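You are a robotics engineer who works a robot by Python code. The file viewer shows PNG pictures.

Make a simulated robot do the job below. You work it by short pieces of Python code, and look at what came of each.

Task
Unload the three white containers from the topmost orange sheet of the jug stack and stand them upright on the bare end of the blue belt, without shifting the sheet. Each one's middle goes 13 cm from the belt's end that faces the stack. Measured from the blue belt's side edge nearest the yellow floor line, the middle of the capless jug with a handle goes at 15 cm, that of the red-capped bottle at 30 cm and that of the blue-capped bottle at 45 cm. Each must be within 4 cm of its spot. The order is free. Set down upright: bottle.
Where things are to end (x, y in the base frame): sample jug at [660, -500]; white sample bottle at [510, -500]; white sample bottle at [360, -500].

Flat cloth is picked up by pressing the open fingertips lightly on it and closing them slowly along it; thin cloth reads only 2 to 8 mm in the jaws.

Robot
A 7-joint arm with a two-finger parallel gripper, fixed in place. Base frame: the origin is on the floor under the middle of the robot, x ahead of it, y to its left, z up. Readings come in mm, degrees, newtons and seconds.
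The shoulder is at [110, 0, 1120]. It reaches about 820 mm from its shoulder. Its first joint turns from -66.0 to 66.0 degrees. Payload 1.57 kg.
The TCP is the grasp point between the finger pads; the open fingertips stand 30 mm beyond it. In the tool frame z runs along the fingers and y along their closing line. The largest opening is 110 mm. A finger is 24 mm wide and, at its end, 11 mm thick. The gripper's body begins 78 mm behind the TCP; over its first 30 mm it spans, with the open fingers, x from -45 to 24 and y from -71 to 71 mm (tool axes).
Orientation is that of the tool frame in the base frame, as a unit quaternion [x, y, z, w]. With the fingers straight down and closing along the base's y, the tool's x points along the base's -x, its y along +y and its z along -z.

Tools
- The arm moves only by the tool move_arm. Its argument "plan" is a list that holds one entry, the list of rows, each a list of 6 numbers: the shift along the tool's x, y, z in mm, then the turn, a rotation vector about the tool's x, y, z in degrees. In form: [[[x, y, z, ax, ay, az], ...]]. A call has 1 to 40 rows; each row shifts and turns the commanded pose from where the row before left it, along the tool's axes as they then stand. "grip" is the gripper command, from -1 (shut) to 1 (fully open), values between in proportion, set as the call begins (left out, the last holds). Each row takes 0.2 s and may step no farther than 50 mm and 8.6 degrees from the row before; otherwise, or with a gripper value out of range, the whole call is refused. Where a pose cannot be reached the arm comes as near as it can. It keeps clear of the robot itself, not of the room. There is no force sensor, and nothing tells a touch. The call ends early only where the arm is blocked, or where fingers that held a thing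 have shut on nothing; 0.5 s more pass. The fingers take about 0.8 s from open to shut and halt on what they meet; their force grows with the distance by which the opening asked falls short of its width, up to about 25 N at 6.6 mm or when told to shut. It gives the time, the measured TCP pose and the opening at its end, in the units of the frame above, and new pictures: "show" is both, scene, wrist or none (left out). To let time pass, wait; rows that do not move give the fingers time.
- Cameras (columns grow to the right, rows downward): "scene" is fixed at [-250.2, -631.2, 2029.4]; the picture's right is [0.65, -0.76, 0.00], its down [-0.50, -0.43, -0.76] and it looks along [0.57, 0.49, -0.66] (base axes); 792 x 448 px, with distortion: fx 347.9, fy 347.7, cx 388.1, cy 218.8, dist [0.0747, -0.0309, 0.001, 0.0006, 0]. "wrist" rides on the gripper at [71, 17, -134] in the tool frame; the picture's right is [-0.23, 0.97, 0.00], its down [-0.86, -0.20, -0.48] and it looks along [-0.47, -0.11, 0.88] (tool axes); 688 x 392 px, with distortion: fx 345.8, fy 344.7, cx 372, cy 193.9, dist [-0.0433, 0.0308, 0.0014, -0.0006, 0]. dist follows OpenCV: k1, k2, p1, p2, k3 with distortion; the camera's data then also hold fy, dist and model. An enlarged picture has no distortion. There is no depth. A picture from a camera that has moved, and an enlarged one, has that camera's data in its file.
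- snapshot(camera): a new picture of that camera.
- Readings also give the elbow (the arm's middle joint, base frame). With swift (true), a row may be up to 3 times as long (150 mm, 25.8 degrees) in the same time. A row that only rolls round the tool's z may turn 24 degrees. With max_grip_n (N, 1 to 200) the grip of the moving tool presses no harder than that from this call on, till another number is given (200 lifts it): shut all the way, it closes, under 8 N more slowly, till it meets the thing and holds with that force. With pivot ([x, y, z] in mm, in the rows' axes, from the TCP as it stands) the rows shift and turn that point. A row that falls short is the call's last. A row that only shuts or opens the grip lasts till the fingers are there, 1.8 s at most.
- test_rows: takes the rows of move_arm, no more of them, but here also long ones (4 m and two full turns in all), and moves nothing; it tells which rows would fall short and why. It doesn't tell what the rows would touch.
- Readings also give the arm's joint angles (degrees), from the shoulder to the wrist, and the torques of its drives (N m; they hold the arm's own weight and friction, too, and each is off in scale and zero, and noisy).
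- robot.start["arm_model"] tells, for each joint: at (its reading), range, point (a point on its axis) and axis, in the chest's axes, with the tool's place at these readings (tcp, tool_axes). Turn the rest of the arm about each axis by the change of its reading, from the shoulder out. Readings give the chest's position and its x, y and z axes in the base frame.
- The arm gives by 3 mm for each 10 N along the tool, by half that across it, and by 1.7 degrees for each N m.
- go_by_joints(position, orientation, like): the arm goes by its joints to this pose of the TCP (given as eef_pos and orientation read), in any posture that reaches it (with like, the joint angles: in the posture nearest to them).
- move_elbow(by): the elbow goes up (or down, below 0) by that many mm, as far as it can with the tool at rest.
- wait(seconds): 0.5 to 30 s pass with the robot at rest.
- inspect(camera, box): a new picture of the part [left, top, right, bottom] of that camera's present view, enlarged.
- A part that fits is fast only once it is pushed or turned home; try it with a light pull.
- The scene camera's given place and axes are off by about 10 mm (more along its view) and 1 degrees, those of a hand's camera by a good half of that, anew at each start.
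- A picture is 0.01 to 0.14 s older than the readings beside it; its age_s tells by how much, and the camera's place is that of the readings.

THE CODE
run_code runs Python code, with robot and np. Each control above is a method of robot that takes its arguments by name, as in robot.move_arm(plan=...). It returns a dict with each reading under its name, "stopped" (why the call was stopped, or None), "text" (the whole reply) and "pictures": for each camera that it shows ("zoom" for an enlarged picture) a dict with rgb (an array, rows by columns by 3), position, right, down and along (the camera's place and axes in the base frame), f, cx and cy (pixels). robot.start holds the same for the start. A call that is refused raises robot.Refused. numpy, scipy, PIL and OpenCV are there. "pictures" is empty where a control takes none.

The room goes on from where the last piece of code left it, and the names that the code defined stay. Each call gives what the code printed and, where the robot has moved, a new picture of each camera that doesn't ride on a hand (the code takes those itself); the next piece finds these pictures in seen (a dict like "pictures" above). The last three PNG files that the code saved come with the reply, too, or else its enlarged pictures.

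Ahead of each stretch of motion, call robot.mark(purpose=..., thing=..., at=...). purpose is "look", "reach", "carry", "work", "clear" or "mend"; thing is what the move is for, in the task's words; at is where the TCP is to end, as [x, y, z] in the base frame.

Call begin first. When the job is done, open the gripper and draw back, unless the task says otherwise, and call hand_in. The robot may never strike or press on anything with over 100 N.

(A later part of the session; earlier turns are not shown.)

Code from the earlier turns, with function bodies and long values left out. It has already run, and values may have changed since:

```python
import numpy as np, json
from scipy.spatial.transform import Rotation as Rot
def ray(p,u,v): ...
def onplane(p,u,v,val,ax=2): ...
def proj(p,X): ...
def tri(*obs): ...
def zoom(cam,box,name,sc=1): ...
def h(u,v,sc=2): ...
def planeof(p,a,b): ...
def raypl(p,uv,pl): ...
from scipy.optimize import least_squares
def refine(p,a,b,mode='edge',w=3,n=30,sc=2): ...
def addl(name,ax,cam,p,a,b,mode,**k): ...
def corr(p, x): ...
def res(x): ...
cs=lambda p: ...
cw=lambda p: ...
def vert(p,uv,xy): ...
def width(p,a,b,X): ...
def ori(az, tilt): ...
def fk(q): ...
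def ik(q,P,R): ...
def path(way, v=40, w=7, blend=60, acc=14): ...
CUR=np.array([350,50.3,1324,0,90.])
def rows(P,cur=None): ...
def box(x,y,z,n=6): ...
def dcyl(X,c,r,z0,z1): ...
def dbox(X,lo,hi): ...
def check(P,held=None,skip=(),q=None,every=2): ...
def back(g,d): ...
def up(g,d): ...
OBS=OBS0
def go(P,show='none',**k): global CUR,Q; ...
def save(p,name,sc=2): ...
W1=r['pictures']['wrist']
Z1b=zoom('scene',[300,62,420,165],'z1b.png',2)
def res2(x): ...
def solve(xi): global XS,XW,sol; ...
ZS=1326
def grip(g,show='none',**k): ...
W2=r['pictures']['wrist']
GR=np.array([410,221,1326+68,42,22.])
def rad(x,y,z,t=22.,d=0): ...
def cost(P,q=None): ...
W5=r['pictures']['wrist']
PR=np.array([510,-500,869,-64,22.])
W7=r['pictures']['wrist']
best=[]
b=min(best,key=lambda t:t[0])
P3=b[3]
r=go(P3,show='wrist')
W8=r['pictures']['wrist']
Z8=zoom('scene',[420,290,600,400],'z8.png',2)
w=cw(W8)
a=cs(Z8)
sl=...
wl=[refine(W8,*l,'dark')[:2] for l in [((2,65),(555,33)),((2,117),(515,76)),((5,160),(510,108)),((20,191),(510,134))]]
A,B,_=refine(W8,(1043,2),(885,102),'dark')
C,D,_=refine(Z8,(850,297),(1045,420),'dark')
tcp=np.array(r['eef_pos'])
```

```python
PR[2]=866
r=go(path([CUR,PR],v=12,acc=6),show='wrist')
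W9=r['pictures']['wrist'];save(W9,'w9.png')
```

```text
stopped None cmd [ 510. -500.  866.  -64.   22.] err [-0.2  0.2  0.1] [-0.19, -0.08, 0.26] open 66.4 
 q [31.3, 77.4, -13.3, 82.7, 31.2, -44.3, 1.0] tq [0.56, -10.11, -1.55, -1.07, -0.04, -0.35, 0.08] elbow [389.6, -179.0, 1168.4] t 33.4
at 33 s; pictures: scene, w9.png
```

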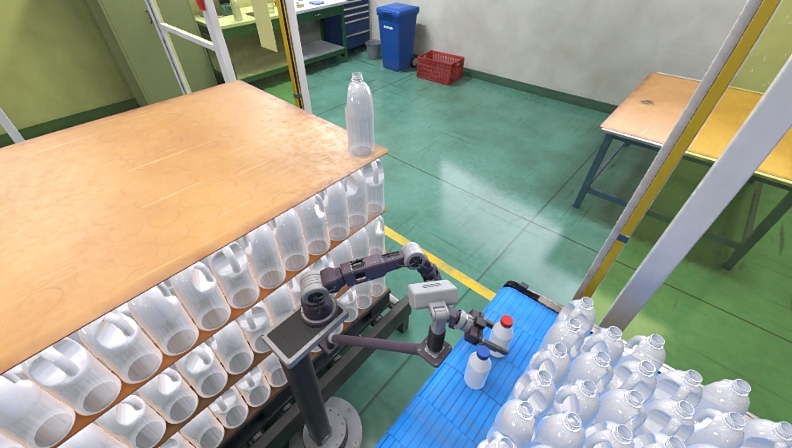

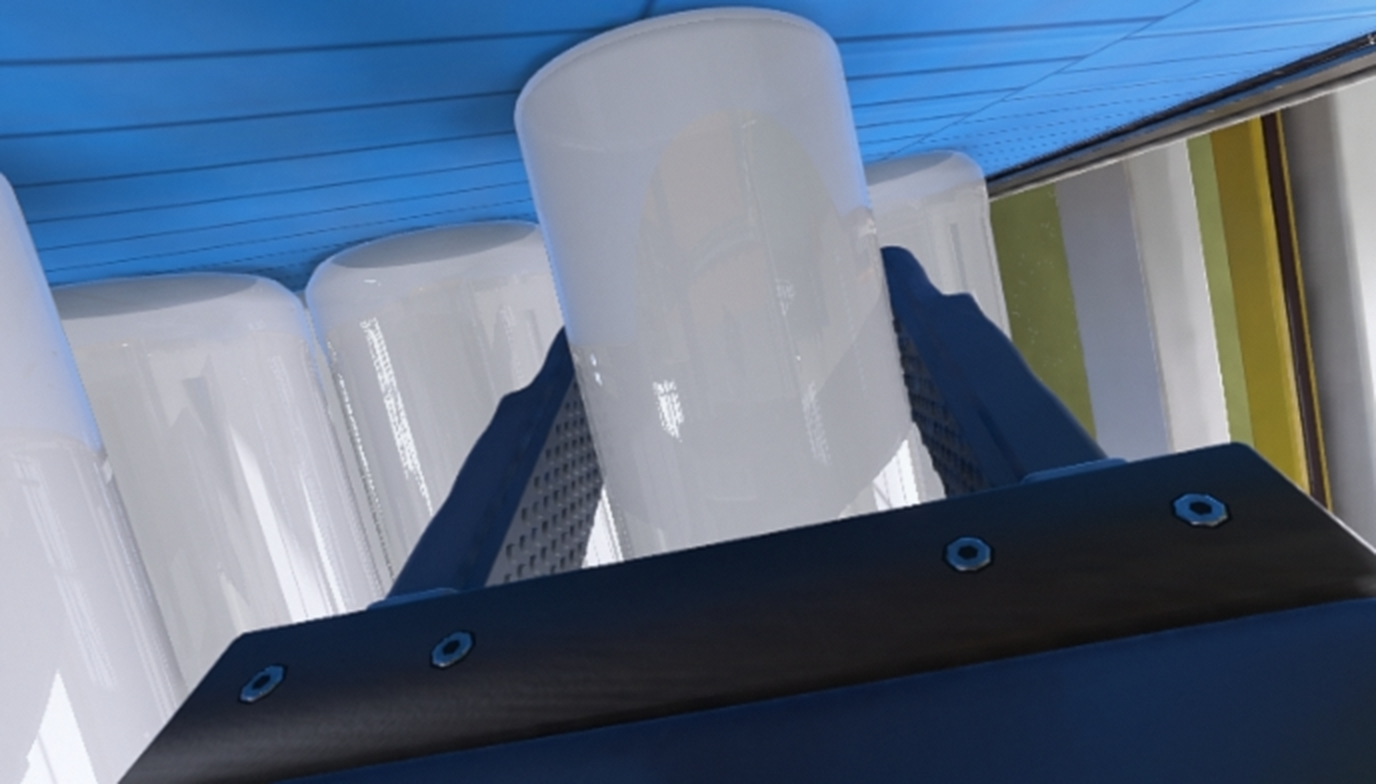

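```python
OBS['red']=lambda X:dcyl(X,[510,-500],36,798,988)
robot.mark(purpose='clear',thing='red-capped bottle',at=[500,-476,1040])
r=grip(1)
r=go(path([CUR,[500,-476,1040,-63,22]],acc=18))
a=cs(Z1b)
J=onplane(a,*h(804,770),ZS+2);print('jug base',J)
# axis from silhouettes in several views
def midplane(p,l,rr):
    A=refine(p,*l);B=refine(p,*rr);o,n1=planeof(p,*A[:2]);_,n2=planeof(p,*B[:2]);return o,n1,n2
E=[]
for p,l,sg in((a,((679,540),(688,740)),1),(a,((912,500),(919,740)),-1),(cw(W1),((265,290),(325,500)),1),(cw(W5),((478,260),(494,330)),1),(cw(W7),((362,260),(428,500)),1),(cw(W2),((120,390),(195,620)),1)):
    A,B,_=refine(p,*l);o,d=ray(p,*(A+B)/2);E.append((o[:2],d[:2]/np.linalg.norm(d[:2])))
fj=least_squares(lambda c:[abs(d[0]*(c[1]-o[1])-d[1]*(c[0]-o[0]))-c[2] for o,d in E]+list((c[:2]-J[:2])/4),[567,228,49]);print(fj.x,fj.fun)
JC=fj.x[:2]
print('top',vert(a,h(766,100),JC),'ring',vert(a,h(768,149),JC),'neck foot',vert(a,h(769,164),JC))
GJ=np.array([*JC,1603,30,0.])
best=[]
for d1 in (-6,-3,-1,1):
  for d2 in (-6,-3,0):
   for t1 in (20,10):
    P=path([CUR,rad(560,-200,1300,t1,d=d1),rad(480,70,1560,3,d=d2),back(GJ,110)],blend=[130,90]);c=cost(P);best.append((c[0],d1,d2,t1,P,c))
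best.sort(key=lambda t:t[0])
for b in best[:5]:print(b[1:4],b[5])
P4=best[0][4];check(P4,every=4)
print(robot.test_rows(plan=[rows(np.vstack([P4,[GJ,up(GJ,28)]]))])['text'])
Z10=zoom('scene',[420,290,600,400],'z10.png',2)
```

```text
stopped None cmd [ 510. -500.  866.  -64.   22.] err [-0.1  2.1 -0.6] [-0.05, 0.02, 0.2] open 109.9 
 q [31.3, 77.4, -13.2, 82.9, 31.2, -44.4, 1.1] tq [0.7, -12.21, -2.05, -1.95, -0.21, -1.01, 0.09] elbow [389.6, -179.0, 1168.4] t 34.1
stopped None cmd [ 500. -476. 1040.  -63.   22.] err [2.6 0.1 2.1] [0.12, -0.05, -0.21] open 109.9 
 q [25.5, 49.9, -19.5, 99.1, 31.4, -32.6, -3.3] tq [0.45, -10.04, -2.2, -3.01, -0.24, -1.2, 0.07] elbow [351.3, -126.8, 1314.8] t 36.0
jug base [ 566.6  227.6 1328. ]
[571.4 232.9  49.8] [ 0.   1.4 -1.5 -1.1  1.8 -0.7  1.2  1.3]
top [ 572.   232.3 1615.6] ring [ 571.7  232.5 1597.1] neck foot [ 571.8  232.5 1591.3]
(-1, -3, 10) (1197, 6, 93, array([-17.,  -9.,  13.,  69.,   0.,  30.,   2.]))
(-3, 0, 10) (1205, 6, 94, array([-10., -10.,  18.,  68.,   5.,  31.,  -1.]))
(1, -6, 20) (1218, 6, 94, array([-20., -10.,  11.,  70.,  -2.,  30.,   3.]))
(-1, -6, 10) (1247, 6, 81, array([ -2., -10.,  23.,  67.,  10.,  32.,  -5.]))
(-3, -3, 10) (1317, 6, 82, array([  6., -10.,  28.,  66.,  15.,  33.,  -8.]))
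0 [ 501.1 -471.  1044.7  -62.2   21.8] q [ 26.  49. -19. 101.  30. -34.  -3.] e 0.0 elb [ 349. -125. 1322.]
4 [ 522.1 -374.4 1135.8  -47.1   17.6] q [ 21.  30. -13. 118.  18. -39.  -4.] e 0.0 elb [ 284.  -75. 1399.]
8 [ 545.4 -260.1 1243.5  -29.2   12.7] q [ 15.  10.  -9. 123.  10. -31.  -6.] e 0.0 elb [ 189.  -26. 1447.]
12 [ 541.9 -145.3 1352.7  -12.9    8.6] q [  9.  -7.  -3. 119.   4. -13.  -4.] e 0.0 elb [  93.    0. 1457.]
16 [ 510.6  -33.1 1460.7    1.5    5.7] q [  0. -18.   2. 106.   1.   8.  -0.] e 0.0 elb [  31.    1. 1448.]
20 [ 481.4   85.3 1561.8   16.9    2.6] q [ -9. -17.   8.  83.  -1.  26.   3.] e 0.0 elb [  39.   -8. 1450.]
24 [ 476.1  177.9 1603.    30.     0. ] q [-17.  -9.  13.  69.   0.  30.   2.] e 0.0 elb [  79.   -3. 1456.]
{('hand', 'blue'): (61, 0), ('hand', 'red'): (37, 0), ('hand', 'jug'): (38, 22)}
every row is in reach
z10.png 1433.7 -94.0 -285.8 (447, 792, 3)
at 36 s; pictures: scene, z10.png
```

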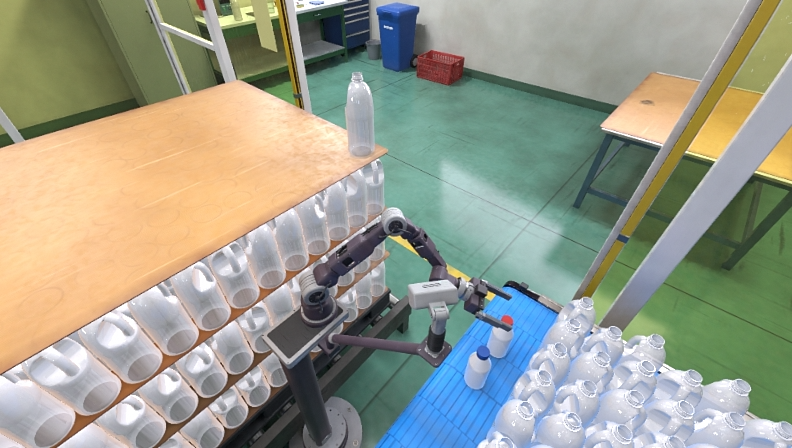

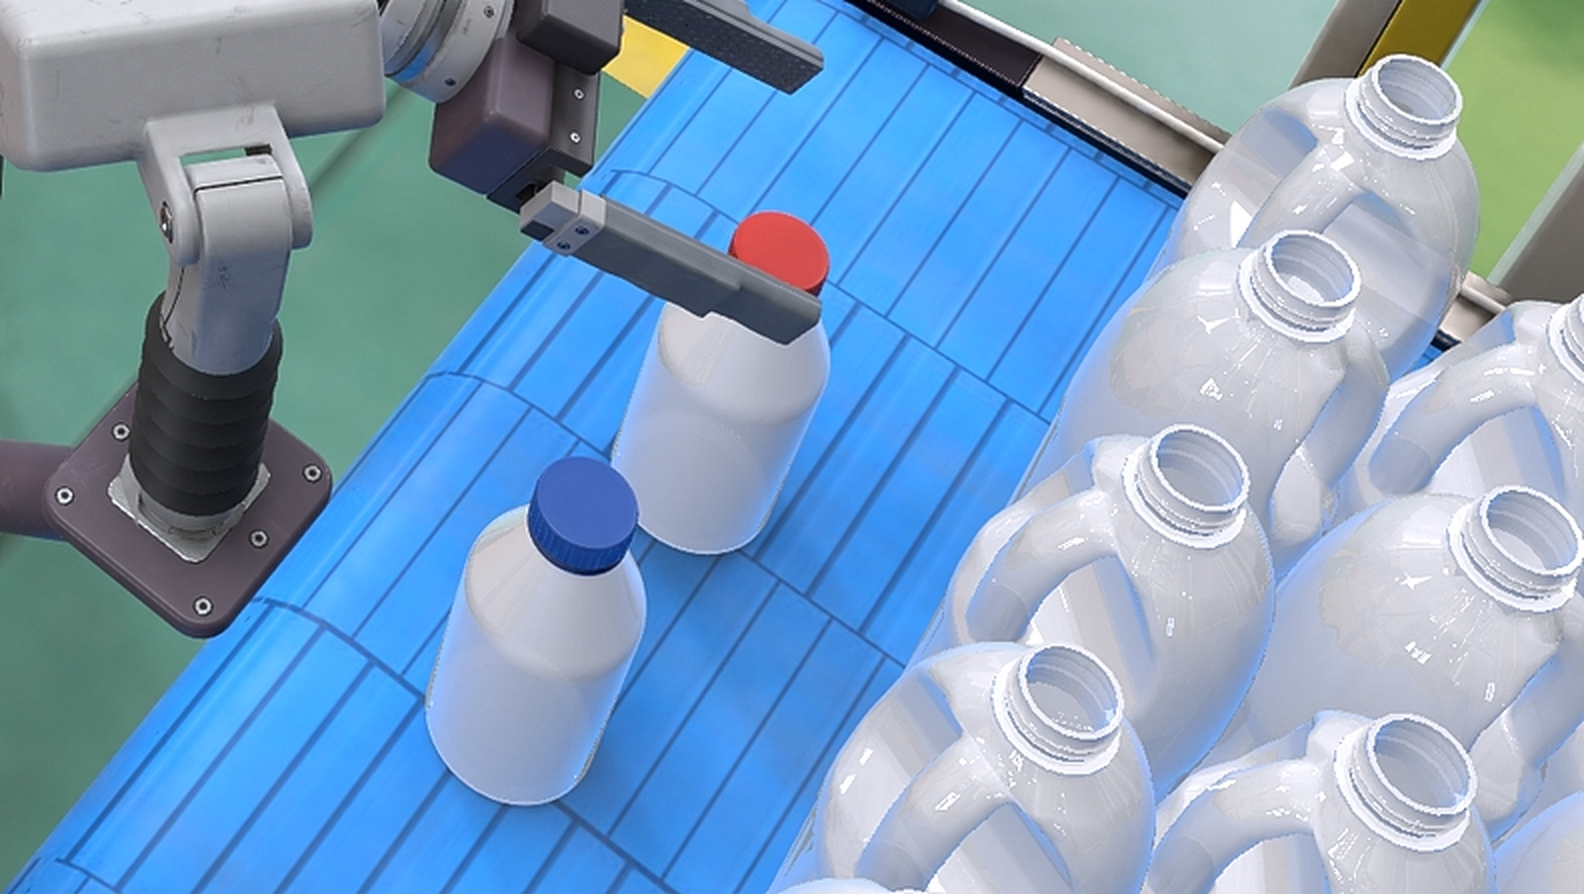

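```python
robot.mark(purpose='reach',thing='capless jug with a handle',at=[571,232,1603])
r=go(P4,show='wrist')
W11=r['pictures']['wrist'];save(W11,'w11.png')
Z11=zoom('scene',[300,55,420,158],'z11.png',2)
Z11w=zoom('wrist',[280,70,450,170],'z11w.png',2)
```

```text
stopped None cmd [ 476.1  177.9 1603.    30.     0. ] err [1.1 1.8 0. ] [-0.08, 0.31, -0.0] open 109.9 
 q [-16.4, -9.2, 13.7, 68.3, 0.1, 31.0, 2.1] tq [0.36, -3.76, -0.51, -3.87, -0.41, -1.27, 0.05] elbow [85.3, 1.5, 1456.6] t 41.3
z11.png 1537.9 519.1 714.5 (447, 792, 3)
z11w.png 1324.6 370.8 480.4 (389, 688, 3)
at 41 s; pictures: scene, w11.png, z11.png, z11w.png
```

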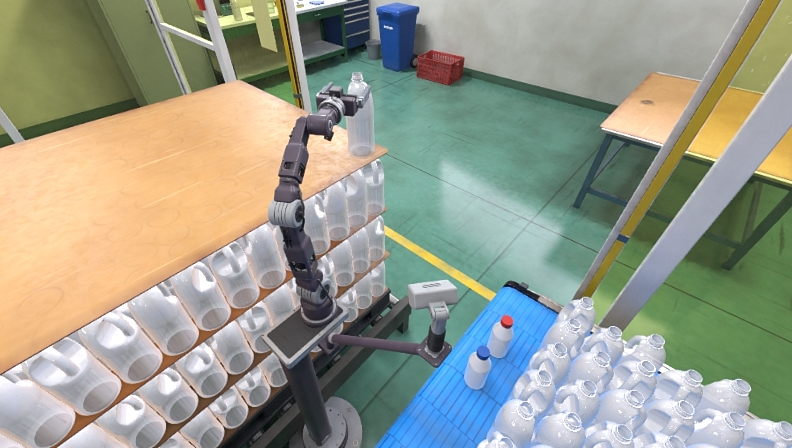

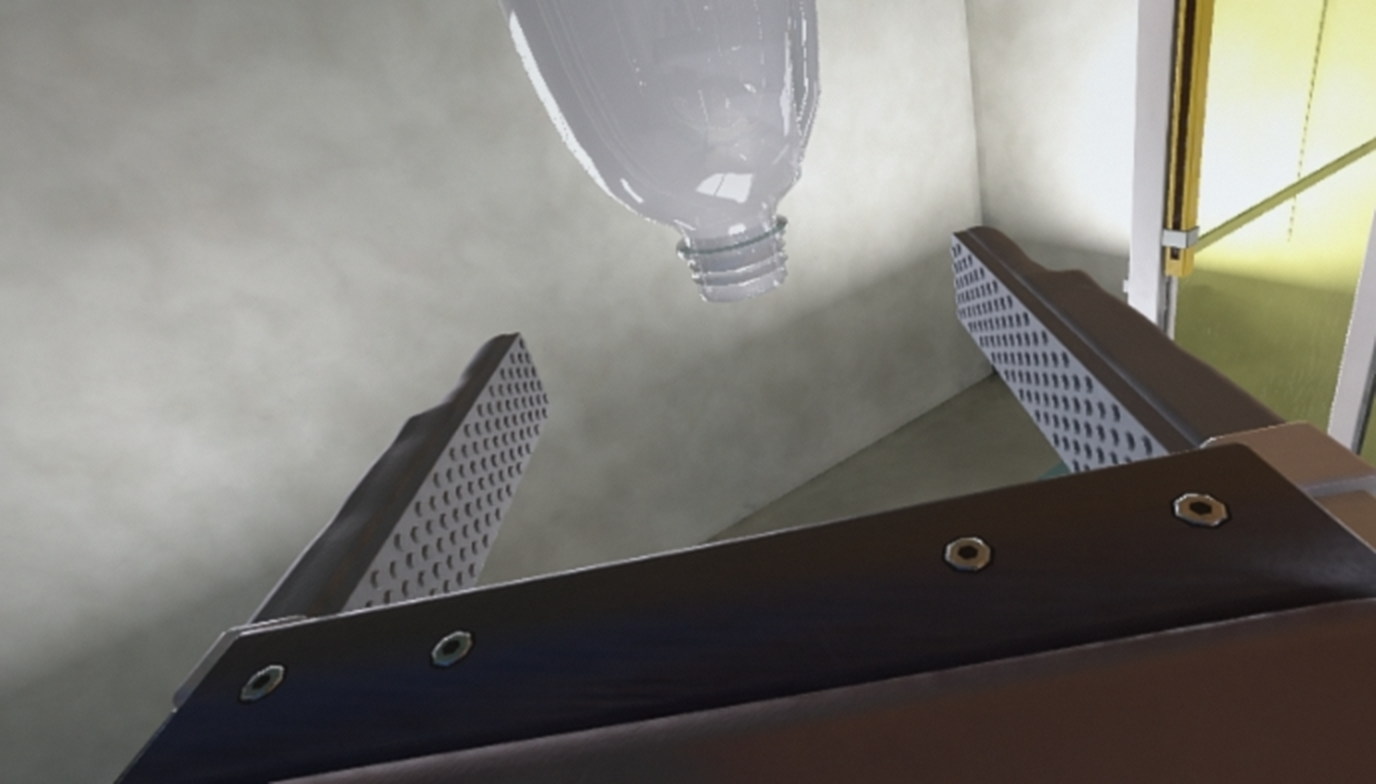

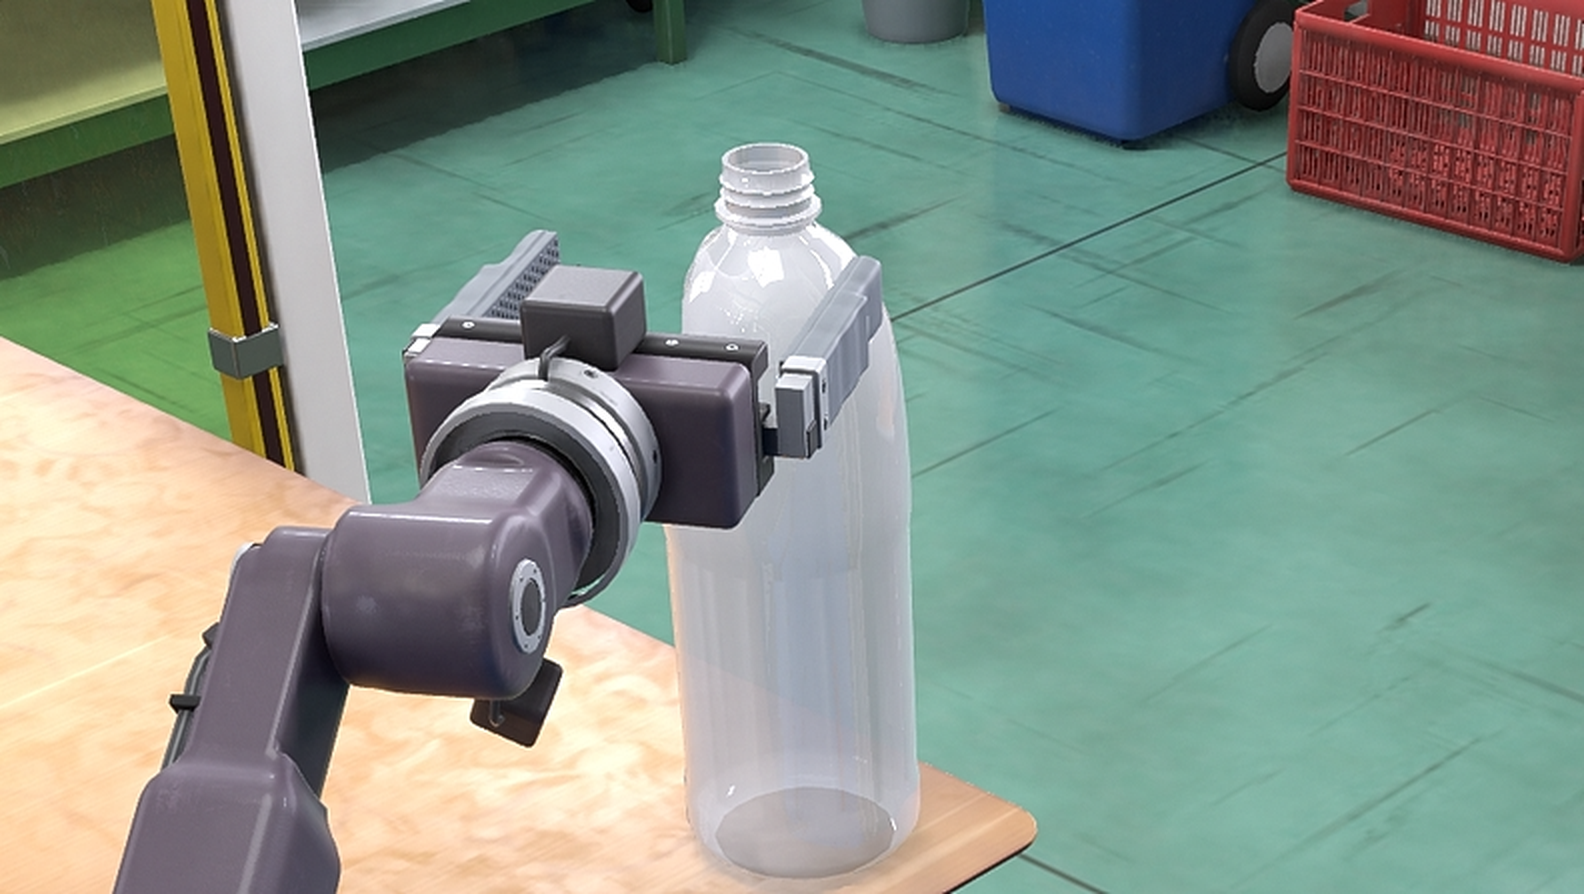

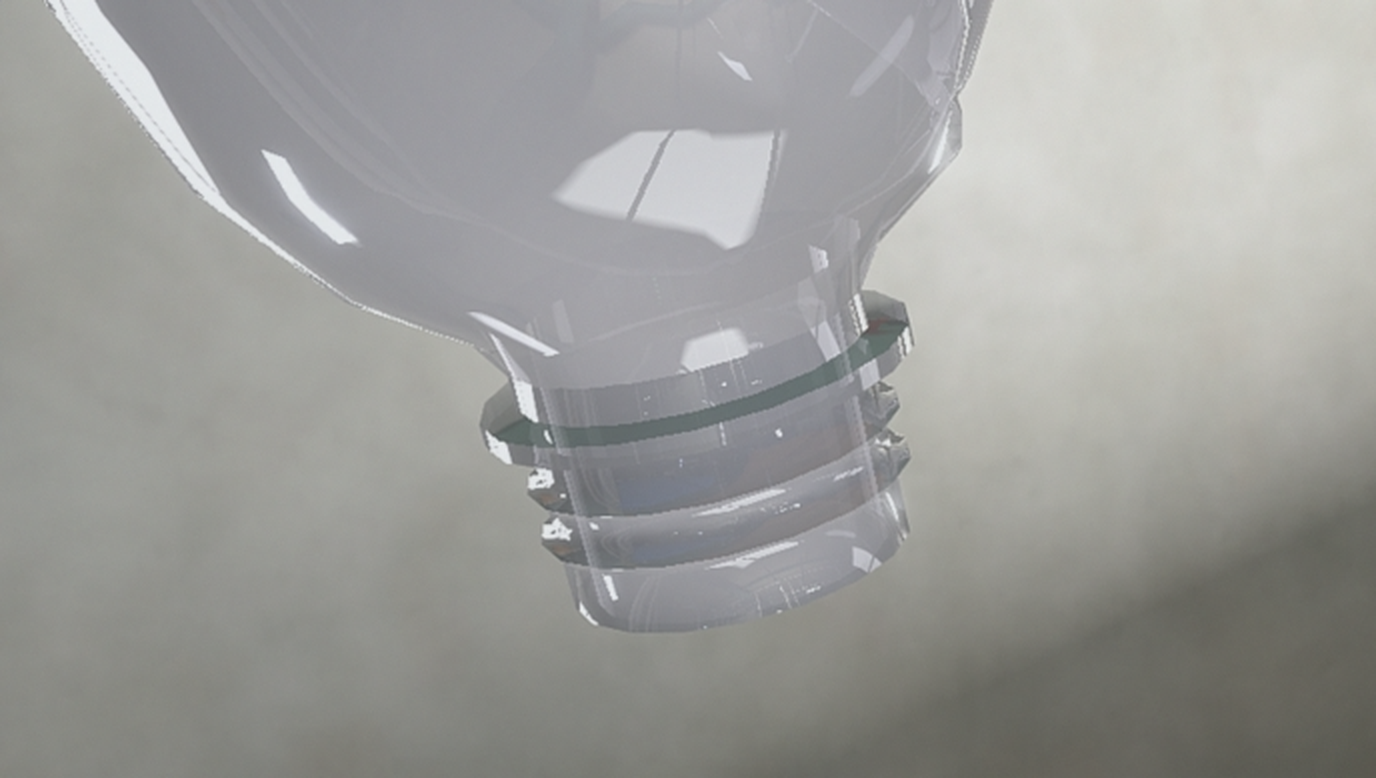

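```python
w=cw(Z11w);a=cs(Z11)
N,e=tri((a,*h(768,209)),(w,*h(697,378)));print('ring',N,e,width(w,h(482,432),h(912,325),N))
print('top',vert(w,h(744,565),N[:2]),'foot',vert(w,h(680,297),N[:2]),width(w,h(483,347),h(877,247),N))
R=Rot.from_quat(r['orientation']);tcp=np.array(r['eef_pos'])
print(proj(cw(W11),R.apply([[12,-55,30],[-12,-55,30],[12,55,30],[-12,55,30]])+tcp)*2+.5)
print(proj(a,R.apply([[-12,55,30],[-12,-55,30],[-12,-65,30]])+tcp)*2+.5)
```

```text
ring [ 568.7  230.  1598.8] [0.7, 0.7] 40.72753479218541
top [ 568.4  230.6 1617.9] foot [ 568.2  230.9 1591.6] 37.119942662435946
[[527.1 334.6]
 [559.5 410.9]
 [947.4 238.2]
 [955.9 324.7]]
[[557.7 225. ]
 [849.4 248.5]
 [876.3 250.7]]
at 41 s; pictures: none, as the robot has not moved
```

```python
GJ=np.array([568.3,229.5,1605,30,0.])
r=go(path([CUR,GJ],v=30,acc=10),grip=0.4)
r=grip(-1,show='wrist');TJ=np.array(r['eef_pos'])
W12=r['pictures']['wrist'];save(W12,'w12.png')
Z12=zoom('scene',[300,55,420,158],'z12.png',2)
PJ=np.array([660,-500,TJ[2]-527.7,-46,0.])
best=[]
for d1 in (-6,-3,0,3):
  for d2 in (-6,-3,0,3):
   for x2 in (620,670):
    P=path([up(GJ,26),rad(570,45,1630,0,d=d1),rad(x2,-220,1420,0,d=d2),[660,-495,1190,-45,0],up(PJ,20)],blend=[70,150,60]);c=cost(np.vstack([[up(GJ,13),up(GJ,26)],P]));best.append((c[0],d1,d2,x2,P,c))
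best.sort(key=lambda t:t[0])
for b in best[:5]:print(b[1:4],b[5])
P5=best[0][4];check(P5,(50,280,14),('jug',),None,4)
print(robot.test_rows(plan=[rows(np.vstack([[up(GJ,26)],P5,[PJ]]))])['text'])
```

```text
stopped None cmd [ 568.3  229.5 1605.    30.     0. ] err [1.1 0.5 0.4] [0.08, 0.02, 0.08] open 76.8 
 q [-19.7, 9.8, 19.3, 49.4, -16.6, 32.0, 11.0] tq [1.25, -6.62, 0.14, -3.99, -0.51, -1.23, 0.06] elbow [186.5, 36.6, 1445.8] t 43.1
stopped None cmd [ 568.3  229.5 1605.    30.     0. ] err [1.1 0.2 0.7] [0.16, 0.04, -0.16] open 31.3 
 q [-19.7, 9.8, 19.3, 49.3, -16.5, 32.0, 10.9] tq [0.54, -6.28, 0.07, -3.87, -0.55, -1.16, 0.1] elbow [183.4, 36.0, 1447.4] t 44.3
z12.png 1537.9 519.1 714.5 (447, 792, 3)
(-3, 0, 670) (1632, 11, 57, array([ 34.,  63.,  -3.,  68.,  16., -42., -10.]))
(-6, 0, 670) (1697, 11, 57, array([ 23.,  68., -27.,  68.,  18., -39.,  12.]))
(3, -3, 670) (1805, 11, 57, array([ 31.,  64., -10.,  68.,  17., -41.,  -4.]))
(-3, 0, 620) (1811, 11, 57, array([ 28.,  65., -15.,  68.,  17., -41.,   1.]))
(0, 0, 670) (1864, 11, 57, array([ 43.,  63.,  16.,  68.,  14., -44., -25.]))
0 [ 568.4  222.9 1631.    29.2    0. ] q [-22.  16.  22.  32. -21.  44.   9.] e 0.0 elb [ 211.   52. 1437.]
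4 [ 570.1   92.4 1629.1   13.8    0. ] q [ -9.   5.  13.  48. -14.  38.  10.] e 0.0 elb [ 163.   15. 1453.]
8 [ 602.3  -40.6 1562.2   -0.     0. ] q [ 3.  1.  4. 70. -5. 19.  4.] e 0.0 elb [ 143.    0. 1456.]
12 [ 644.1 -157.8 1469.   -11.2    0. ] q [16.  8.  5. 82.  7. -0. -8.] e 0.0 elb [ 182.  -19. 1449.]
16 [ 664.9 -277.1 1371.9  -23.     0. ] q [ 25.  20.   5.  87.   8. -18.  -9.] e 0.0 elb [ 239.  -59. 1426.]
20 [ 663.6 -396.5 1272.4  -35.     0. ] q [ 30.  36.   1.  83.  11. -30. -10.] e 0.0 elb [ 299. -112. 1376.]
24 [ 660.  -495.8 1157.3  -45.3    0. ] q [ 34.  56.  -3.  69.  17. -36. -11.] e 0.0 elb [ 354. -166. 1283.]
27 [ 660. -500. 1098.  -46.    0.] q [ 34.  63.  -2.  68.  16. -42. -10.] e 0.0 elb [ 367. -177. 1246.]
{('arm', 'stack'): (60, 0), ('held', 'stack'): (23, 4), ('held', 'red'): (65, 27), ('held', 'belt'): (18, 27), ('hand', 'beltjugs'): (56, 27), ('held', 'beltjugs'): (75, 26), ('hand', 'red'): (67, 27)}
every row is in reach
at 44 s; pictures: scene, w12.png, z12.png
```

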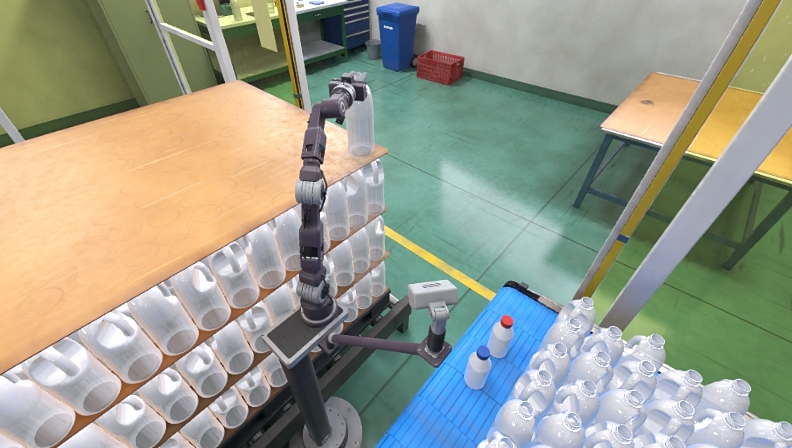

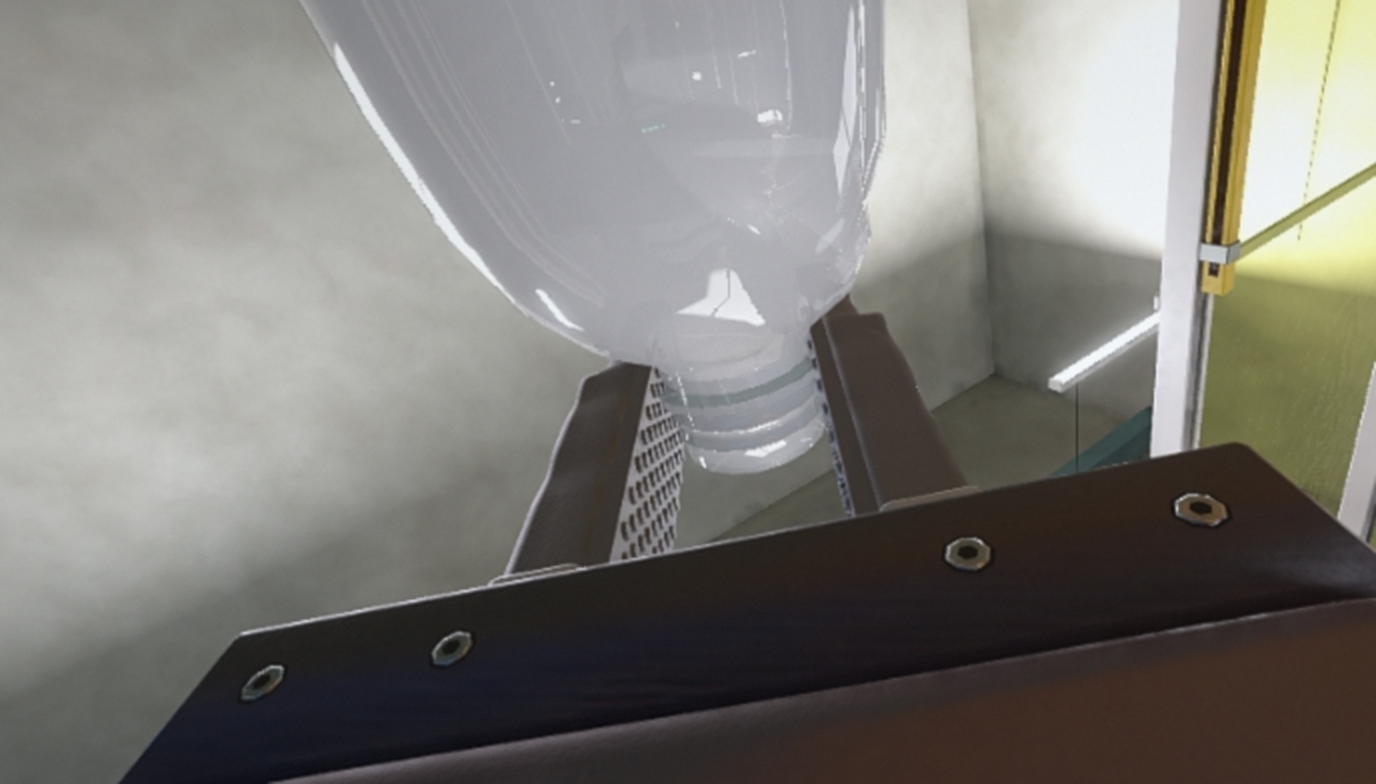

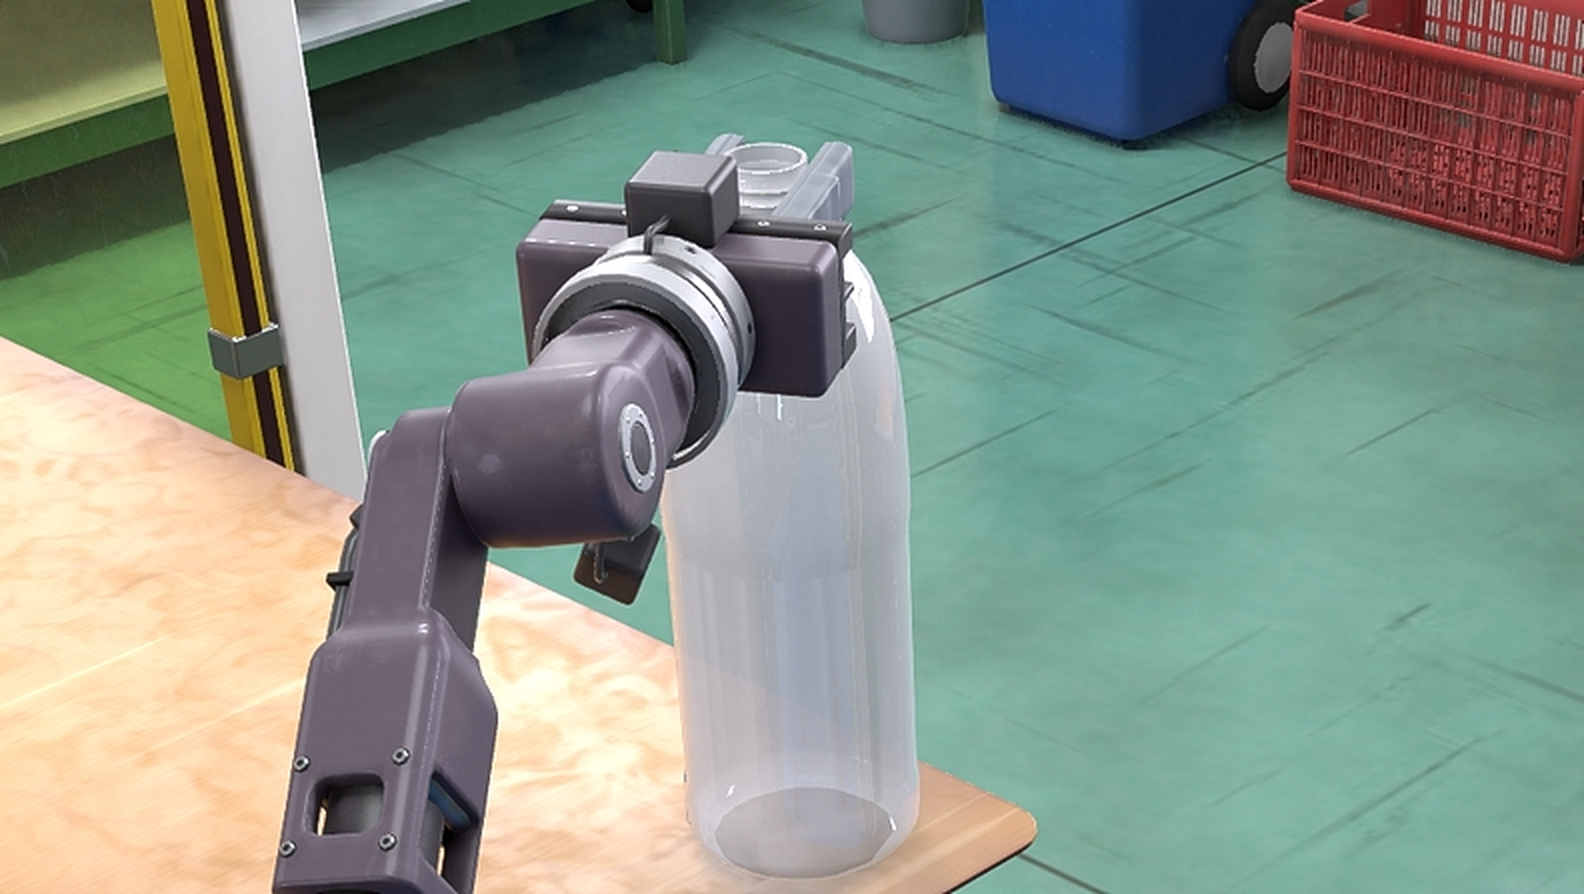

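```python
robot.mark(purpose='carry',thing='capless jug with a handle',at=[660,-500,1078])
LJ=up(back(GJ,4),26)
r=go(path([CUR,LJ],v=15,acc=7),show='wrist')
W13=r['pictures']['wrist'];save(W13,'w13.png')
Z13=zoom('scene',[300,55,420,158],'z13.png',2)
```

```text
stopped None cmd [ 564.8  227.5 1631.    30.     0. ] err [-0.2  0.5  0.2] [0.08, 0.02, 0.08] open 31.3 
 q [-22.6, 15.8, 22.7, 31.0, -20.8, 44.6, 9.0] tq [0.33, -6.68, 0.19, -3.5, -0.61, -1.29, 0.1] elbow [212.8, 54.4, 1436.8] t 45.7
z13.png 1537.9 519.1 714.5 (447, 792, 3)
at 46 s; pictures: scene, w13.png, z13.png
```

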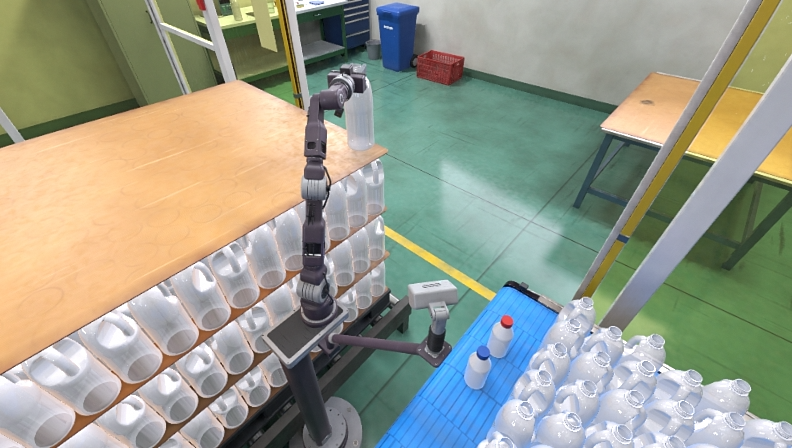

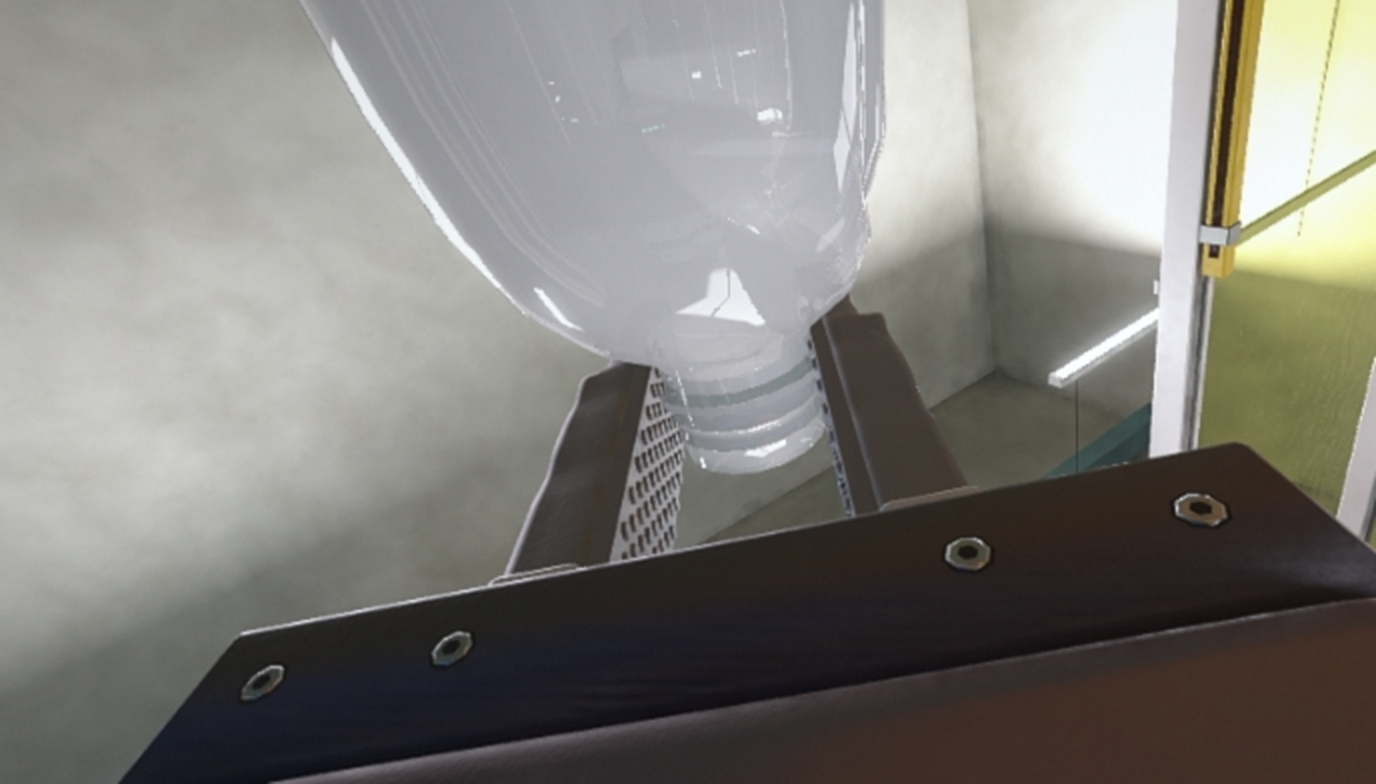

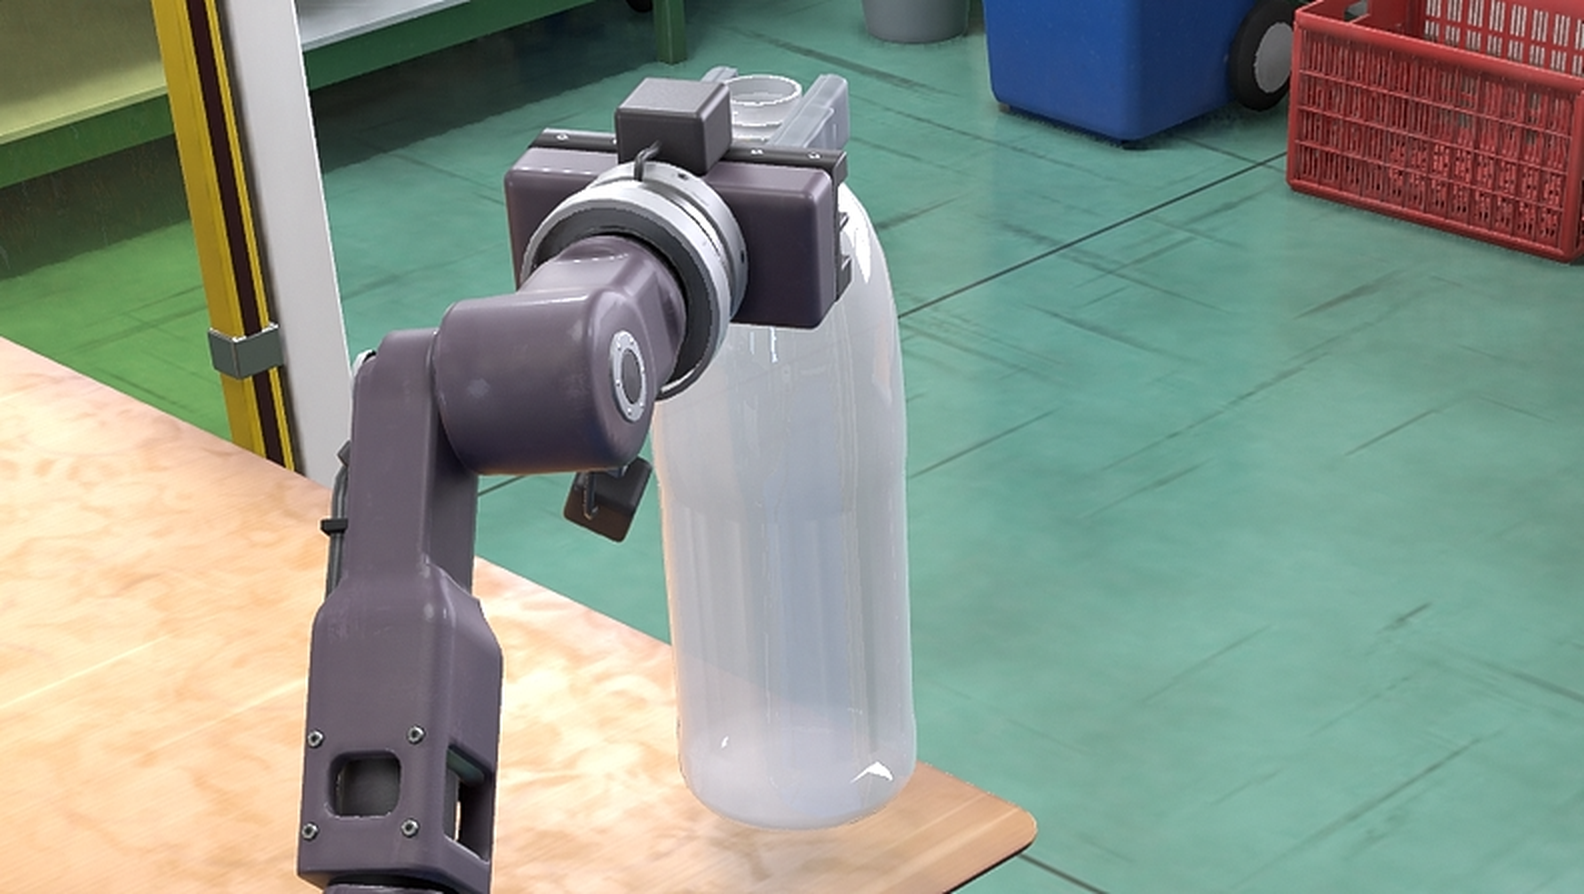

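```python
P5=path([CUR,rad(570,35,1631,0,d=-3),rad(670,-220,1420,0,d=0),[660,-495,1190,-45,0],up(PJ,20)],blend=[65,150,60]);print(cost(P5));check(P5,(50,280,14),('jug',),None,99)
r=go(P5,show='wrist')
W14=r['pictures']['wrist'];save(W14,'w14.png')
Z14=zoom('scene',[430,255,620,375],'z14.png',2)
```

```text
(1279, 7, 63, array([ 34.,  64.,  -4.,  68.,  16., -42.,  -9.]))
0 [ 565.   220.9 1631.    29.2    0. ] q [-21.  14.  22.  34. -20.  43.   9.] e 0.0 elb [ 206.   48. 1440.]
27 [ 660. -500. 1098.  -46.    0.] q [ 34.  64.  -4.  68.  16. -42.  -9.] e 0.0 elb [ 370. -175. 1245.]
{('arm', 'stack'): (63, 0), ('held', 'stack'): (25, 0), ('held', 'red'): (65, 27), ('held', 'belt'): (18, 27), ('hand', 'beltjugs'): (56, 27), ('held', 'beltjugs'): (75, 26), ('hand', 'red'): (67, 27)}
stopped None cmd [ 660. -500. 1098.  -46.    0.] err [ 2.  -0.1  0.2] [0.04, -0.11, -0.06] open 31.3 
 q [34.3, 63.5, -2.0, 67.5, 16.5, -41.8, -10.5] tq [1.34, -12.87, -0.79, -4.05, -0.65, -1.33, 0.14] elbow [366.3, -175.6, 1246.3] t 51.7
z14.png 1310.1 -106.6 -132.2 (447, 792, 3)
at 52 s; pictures: scene, w14.png, z14.png
```

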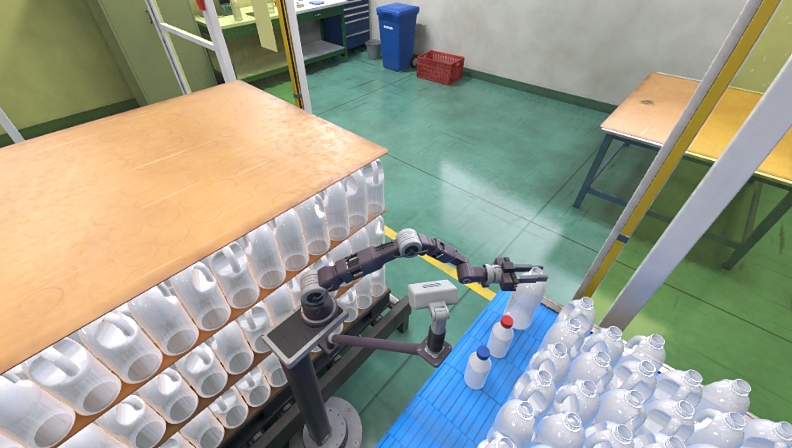

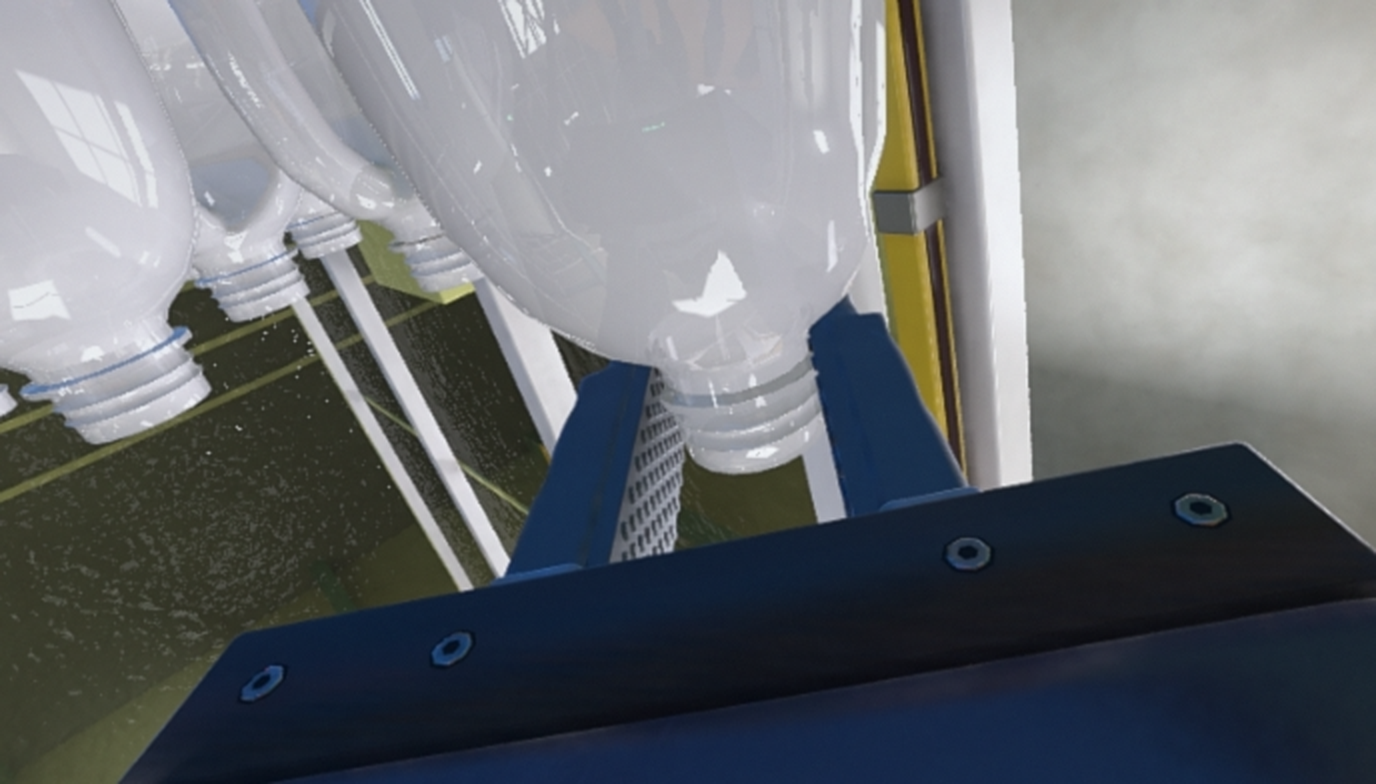

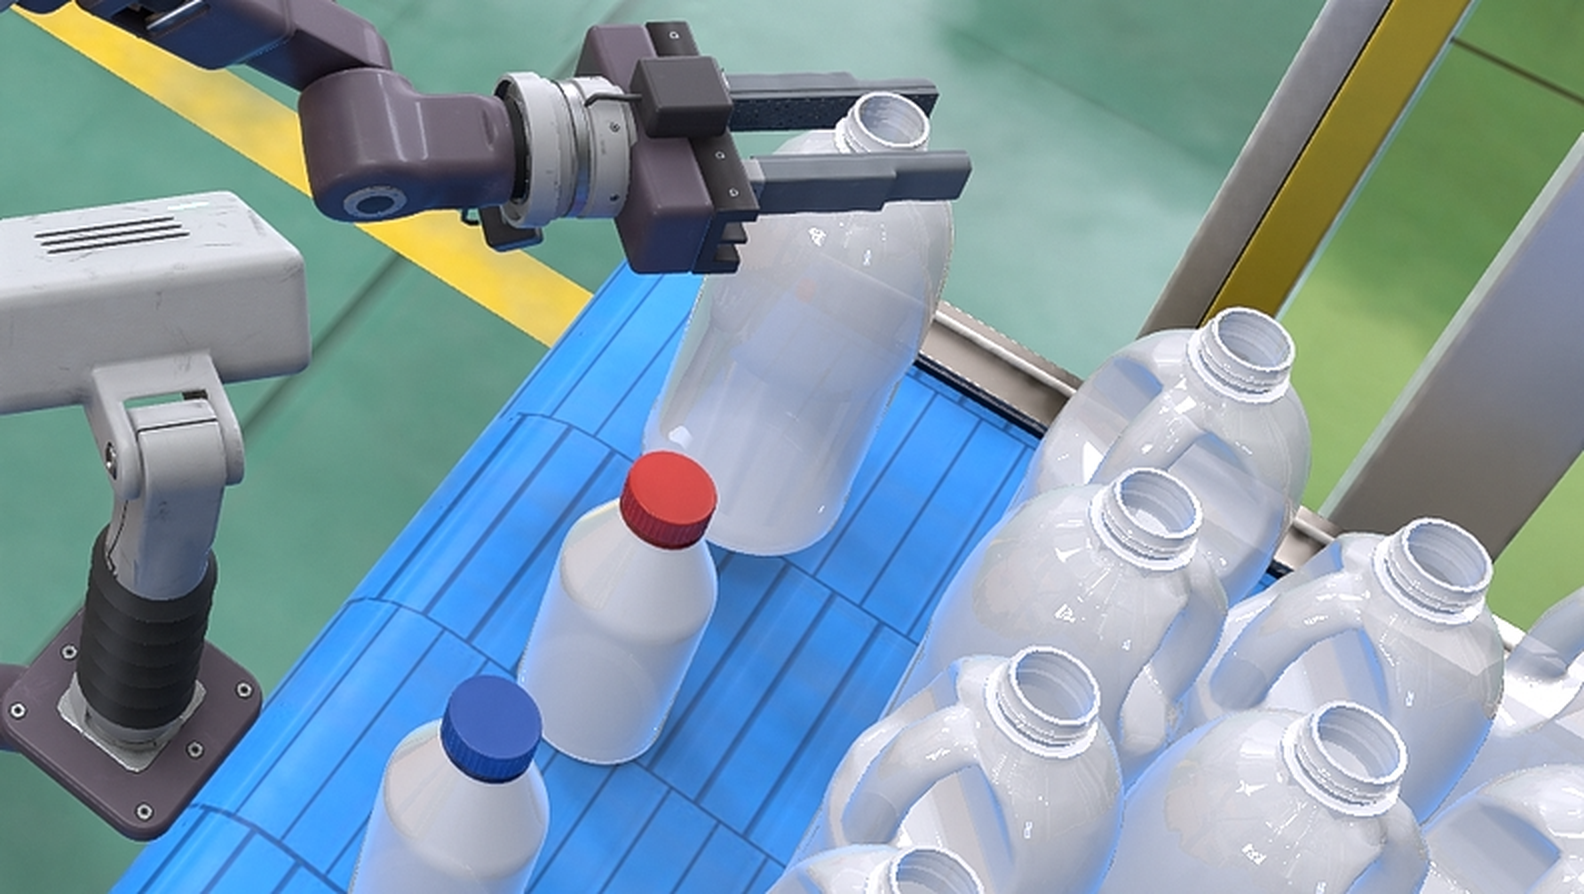

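```python
r=go(path([CUR,up(PJ,-0.8)],v=12,acc=6))
Z15=zoom('scene',[430,255,620,375],'z15.png',2)
```

```text
stopped None cmd [ 660.  -500.  1077.2  -46.     0. ] err [0.3 0.5 0.6] [0.07, -0.03, -0.24] open 31.3 
 q [34.5, 65.7, -1.7, 67.6, 15.7, -44.0, -9.8] tq [0.35, -13.15, -0.85, -4.38, -0.5, -1.26, 0.04] elbow [370.2, -180.8, 1235.7] t 52.8
z15.png 1310.1 -106.6 -132.2 (447, 792, 3)
at 53 s; pictures: scene, z15.png
```

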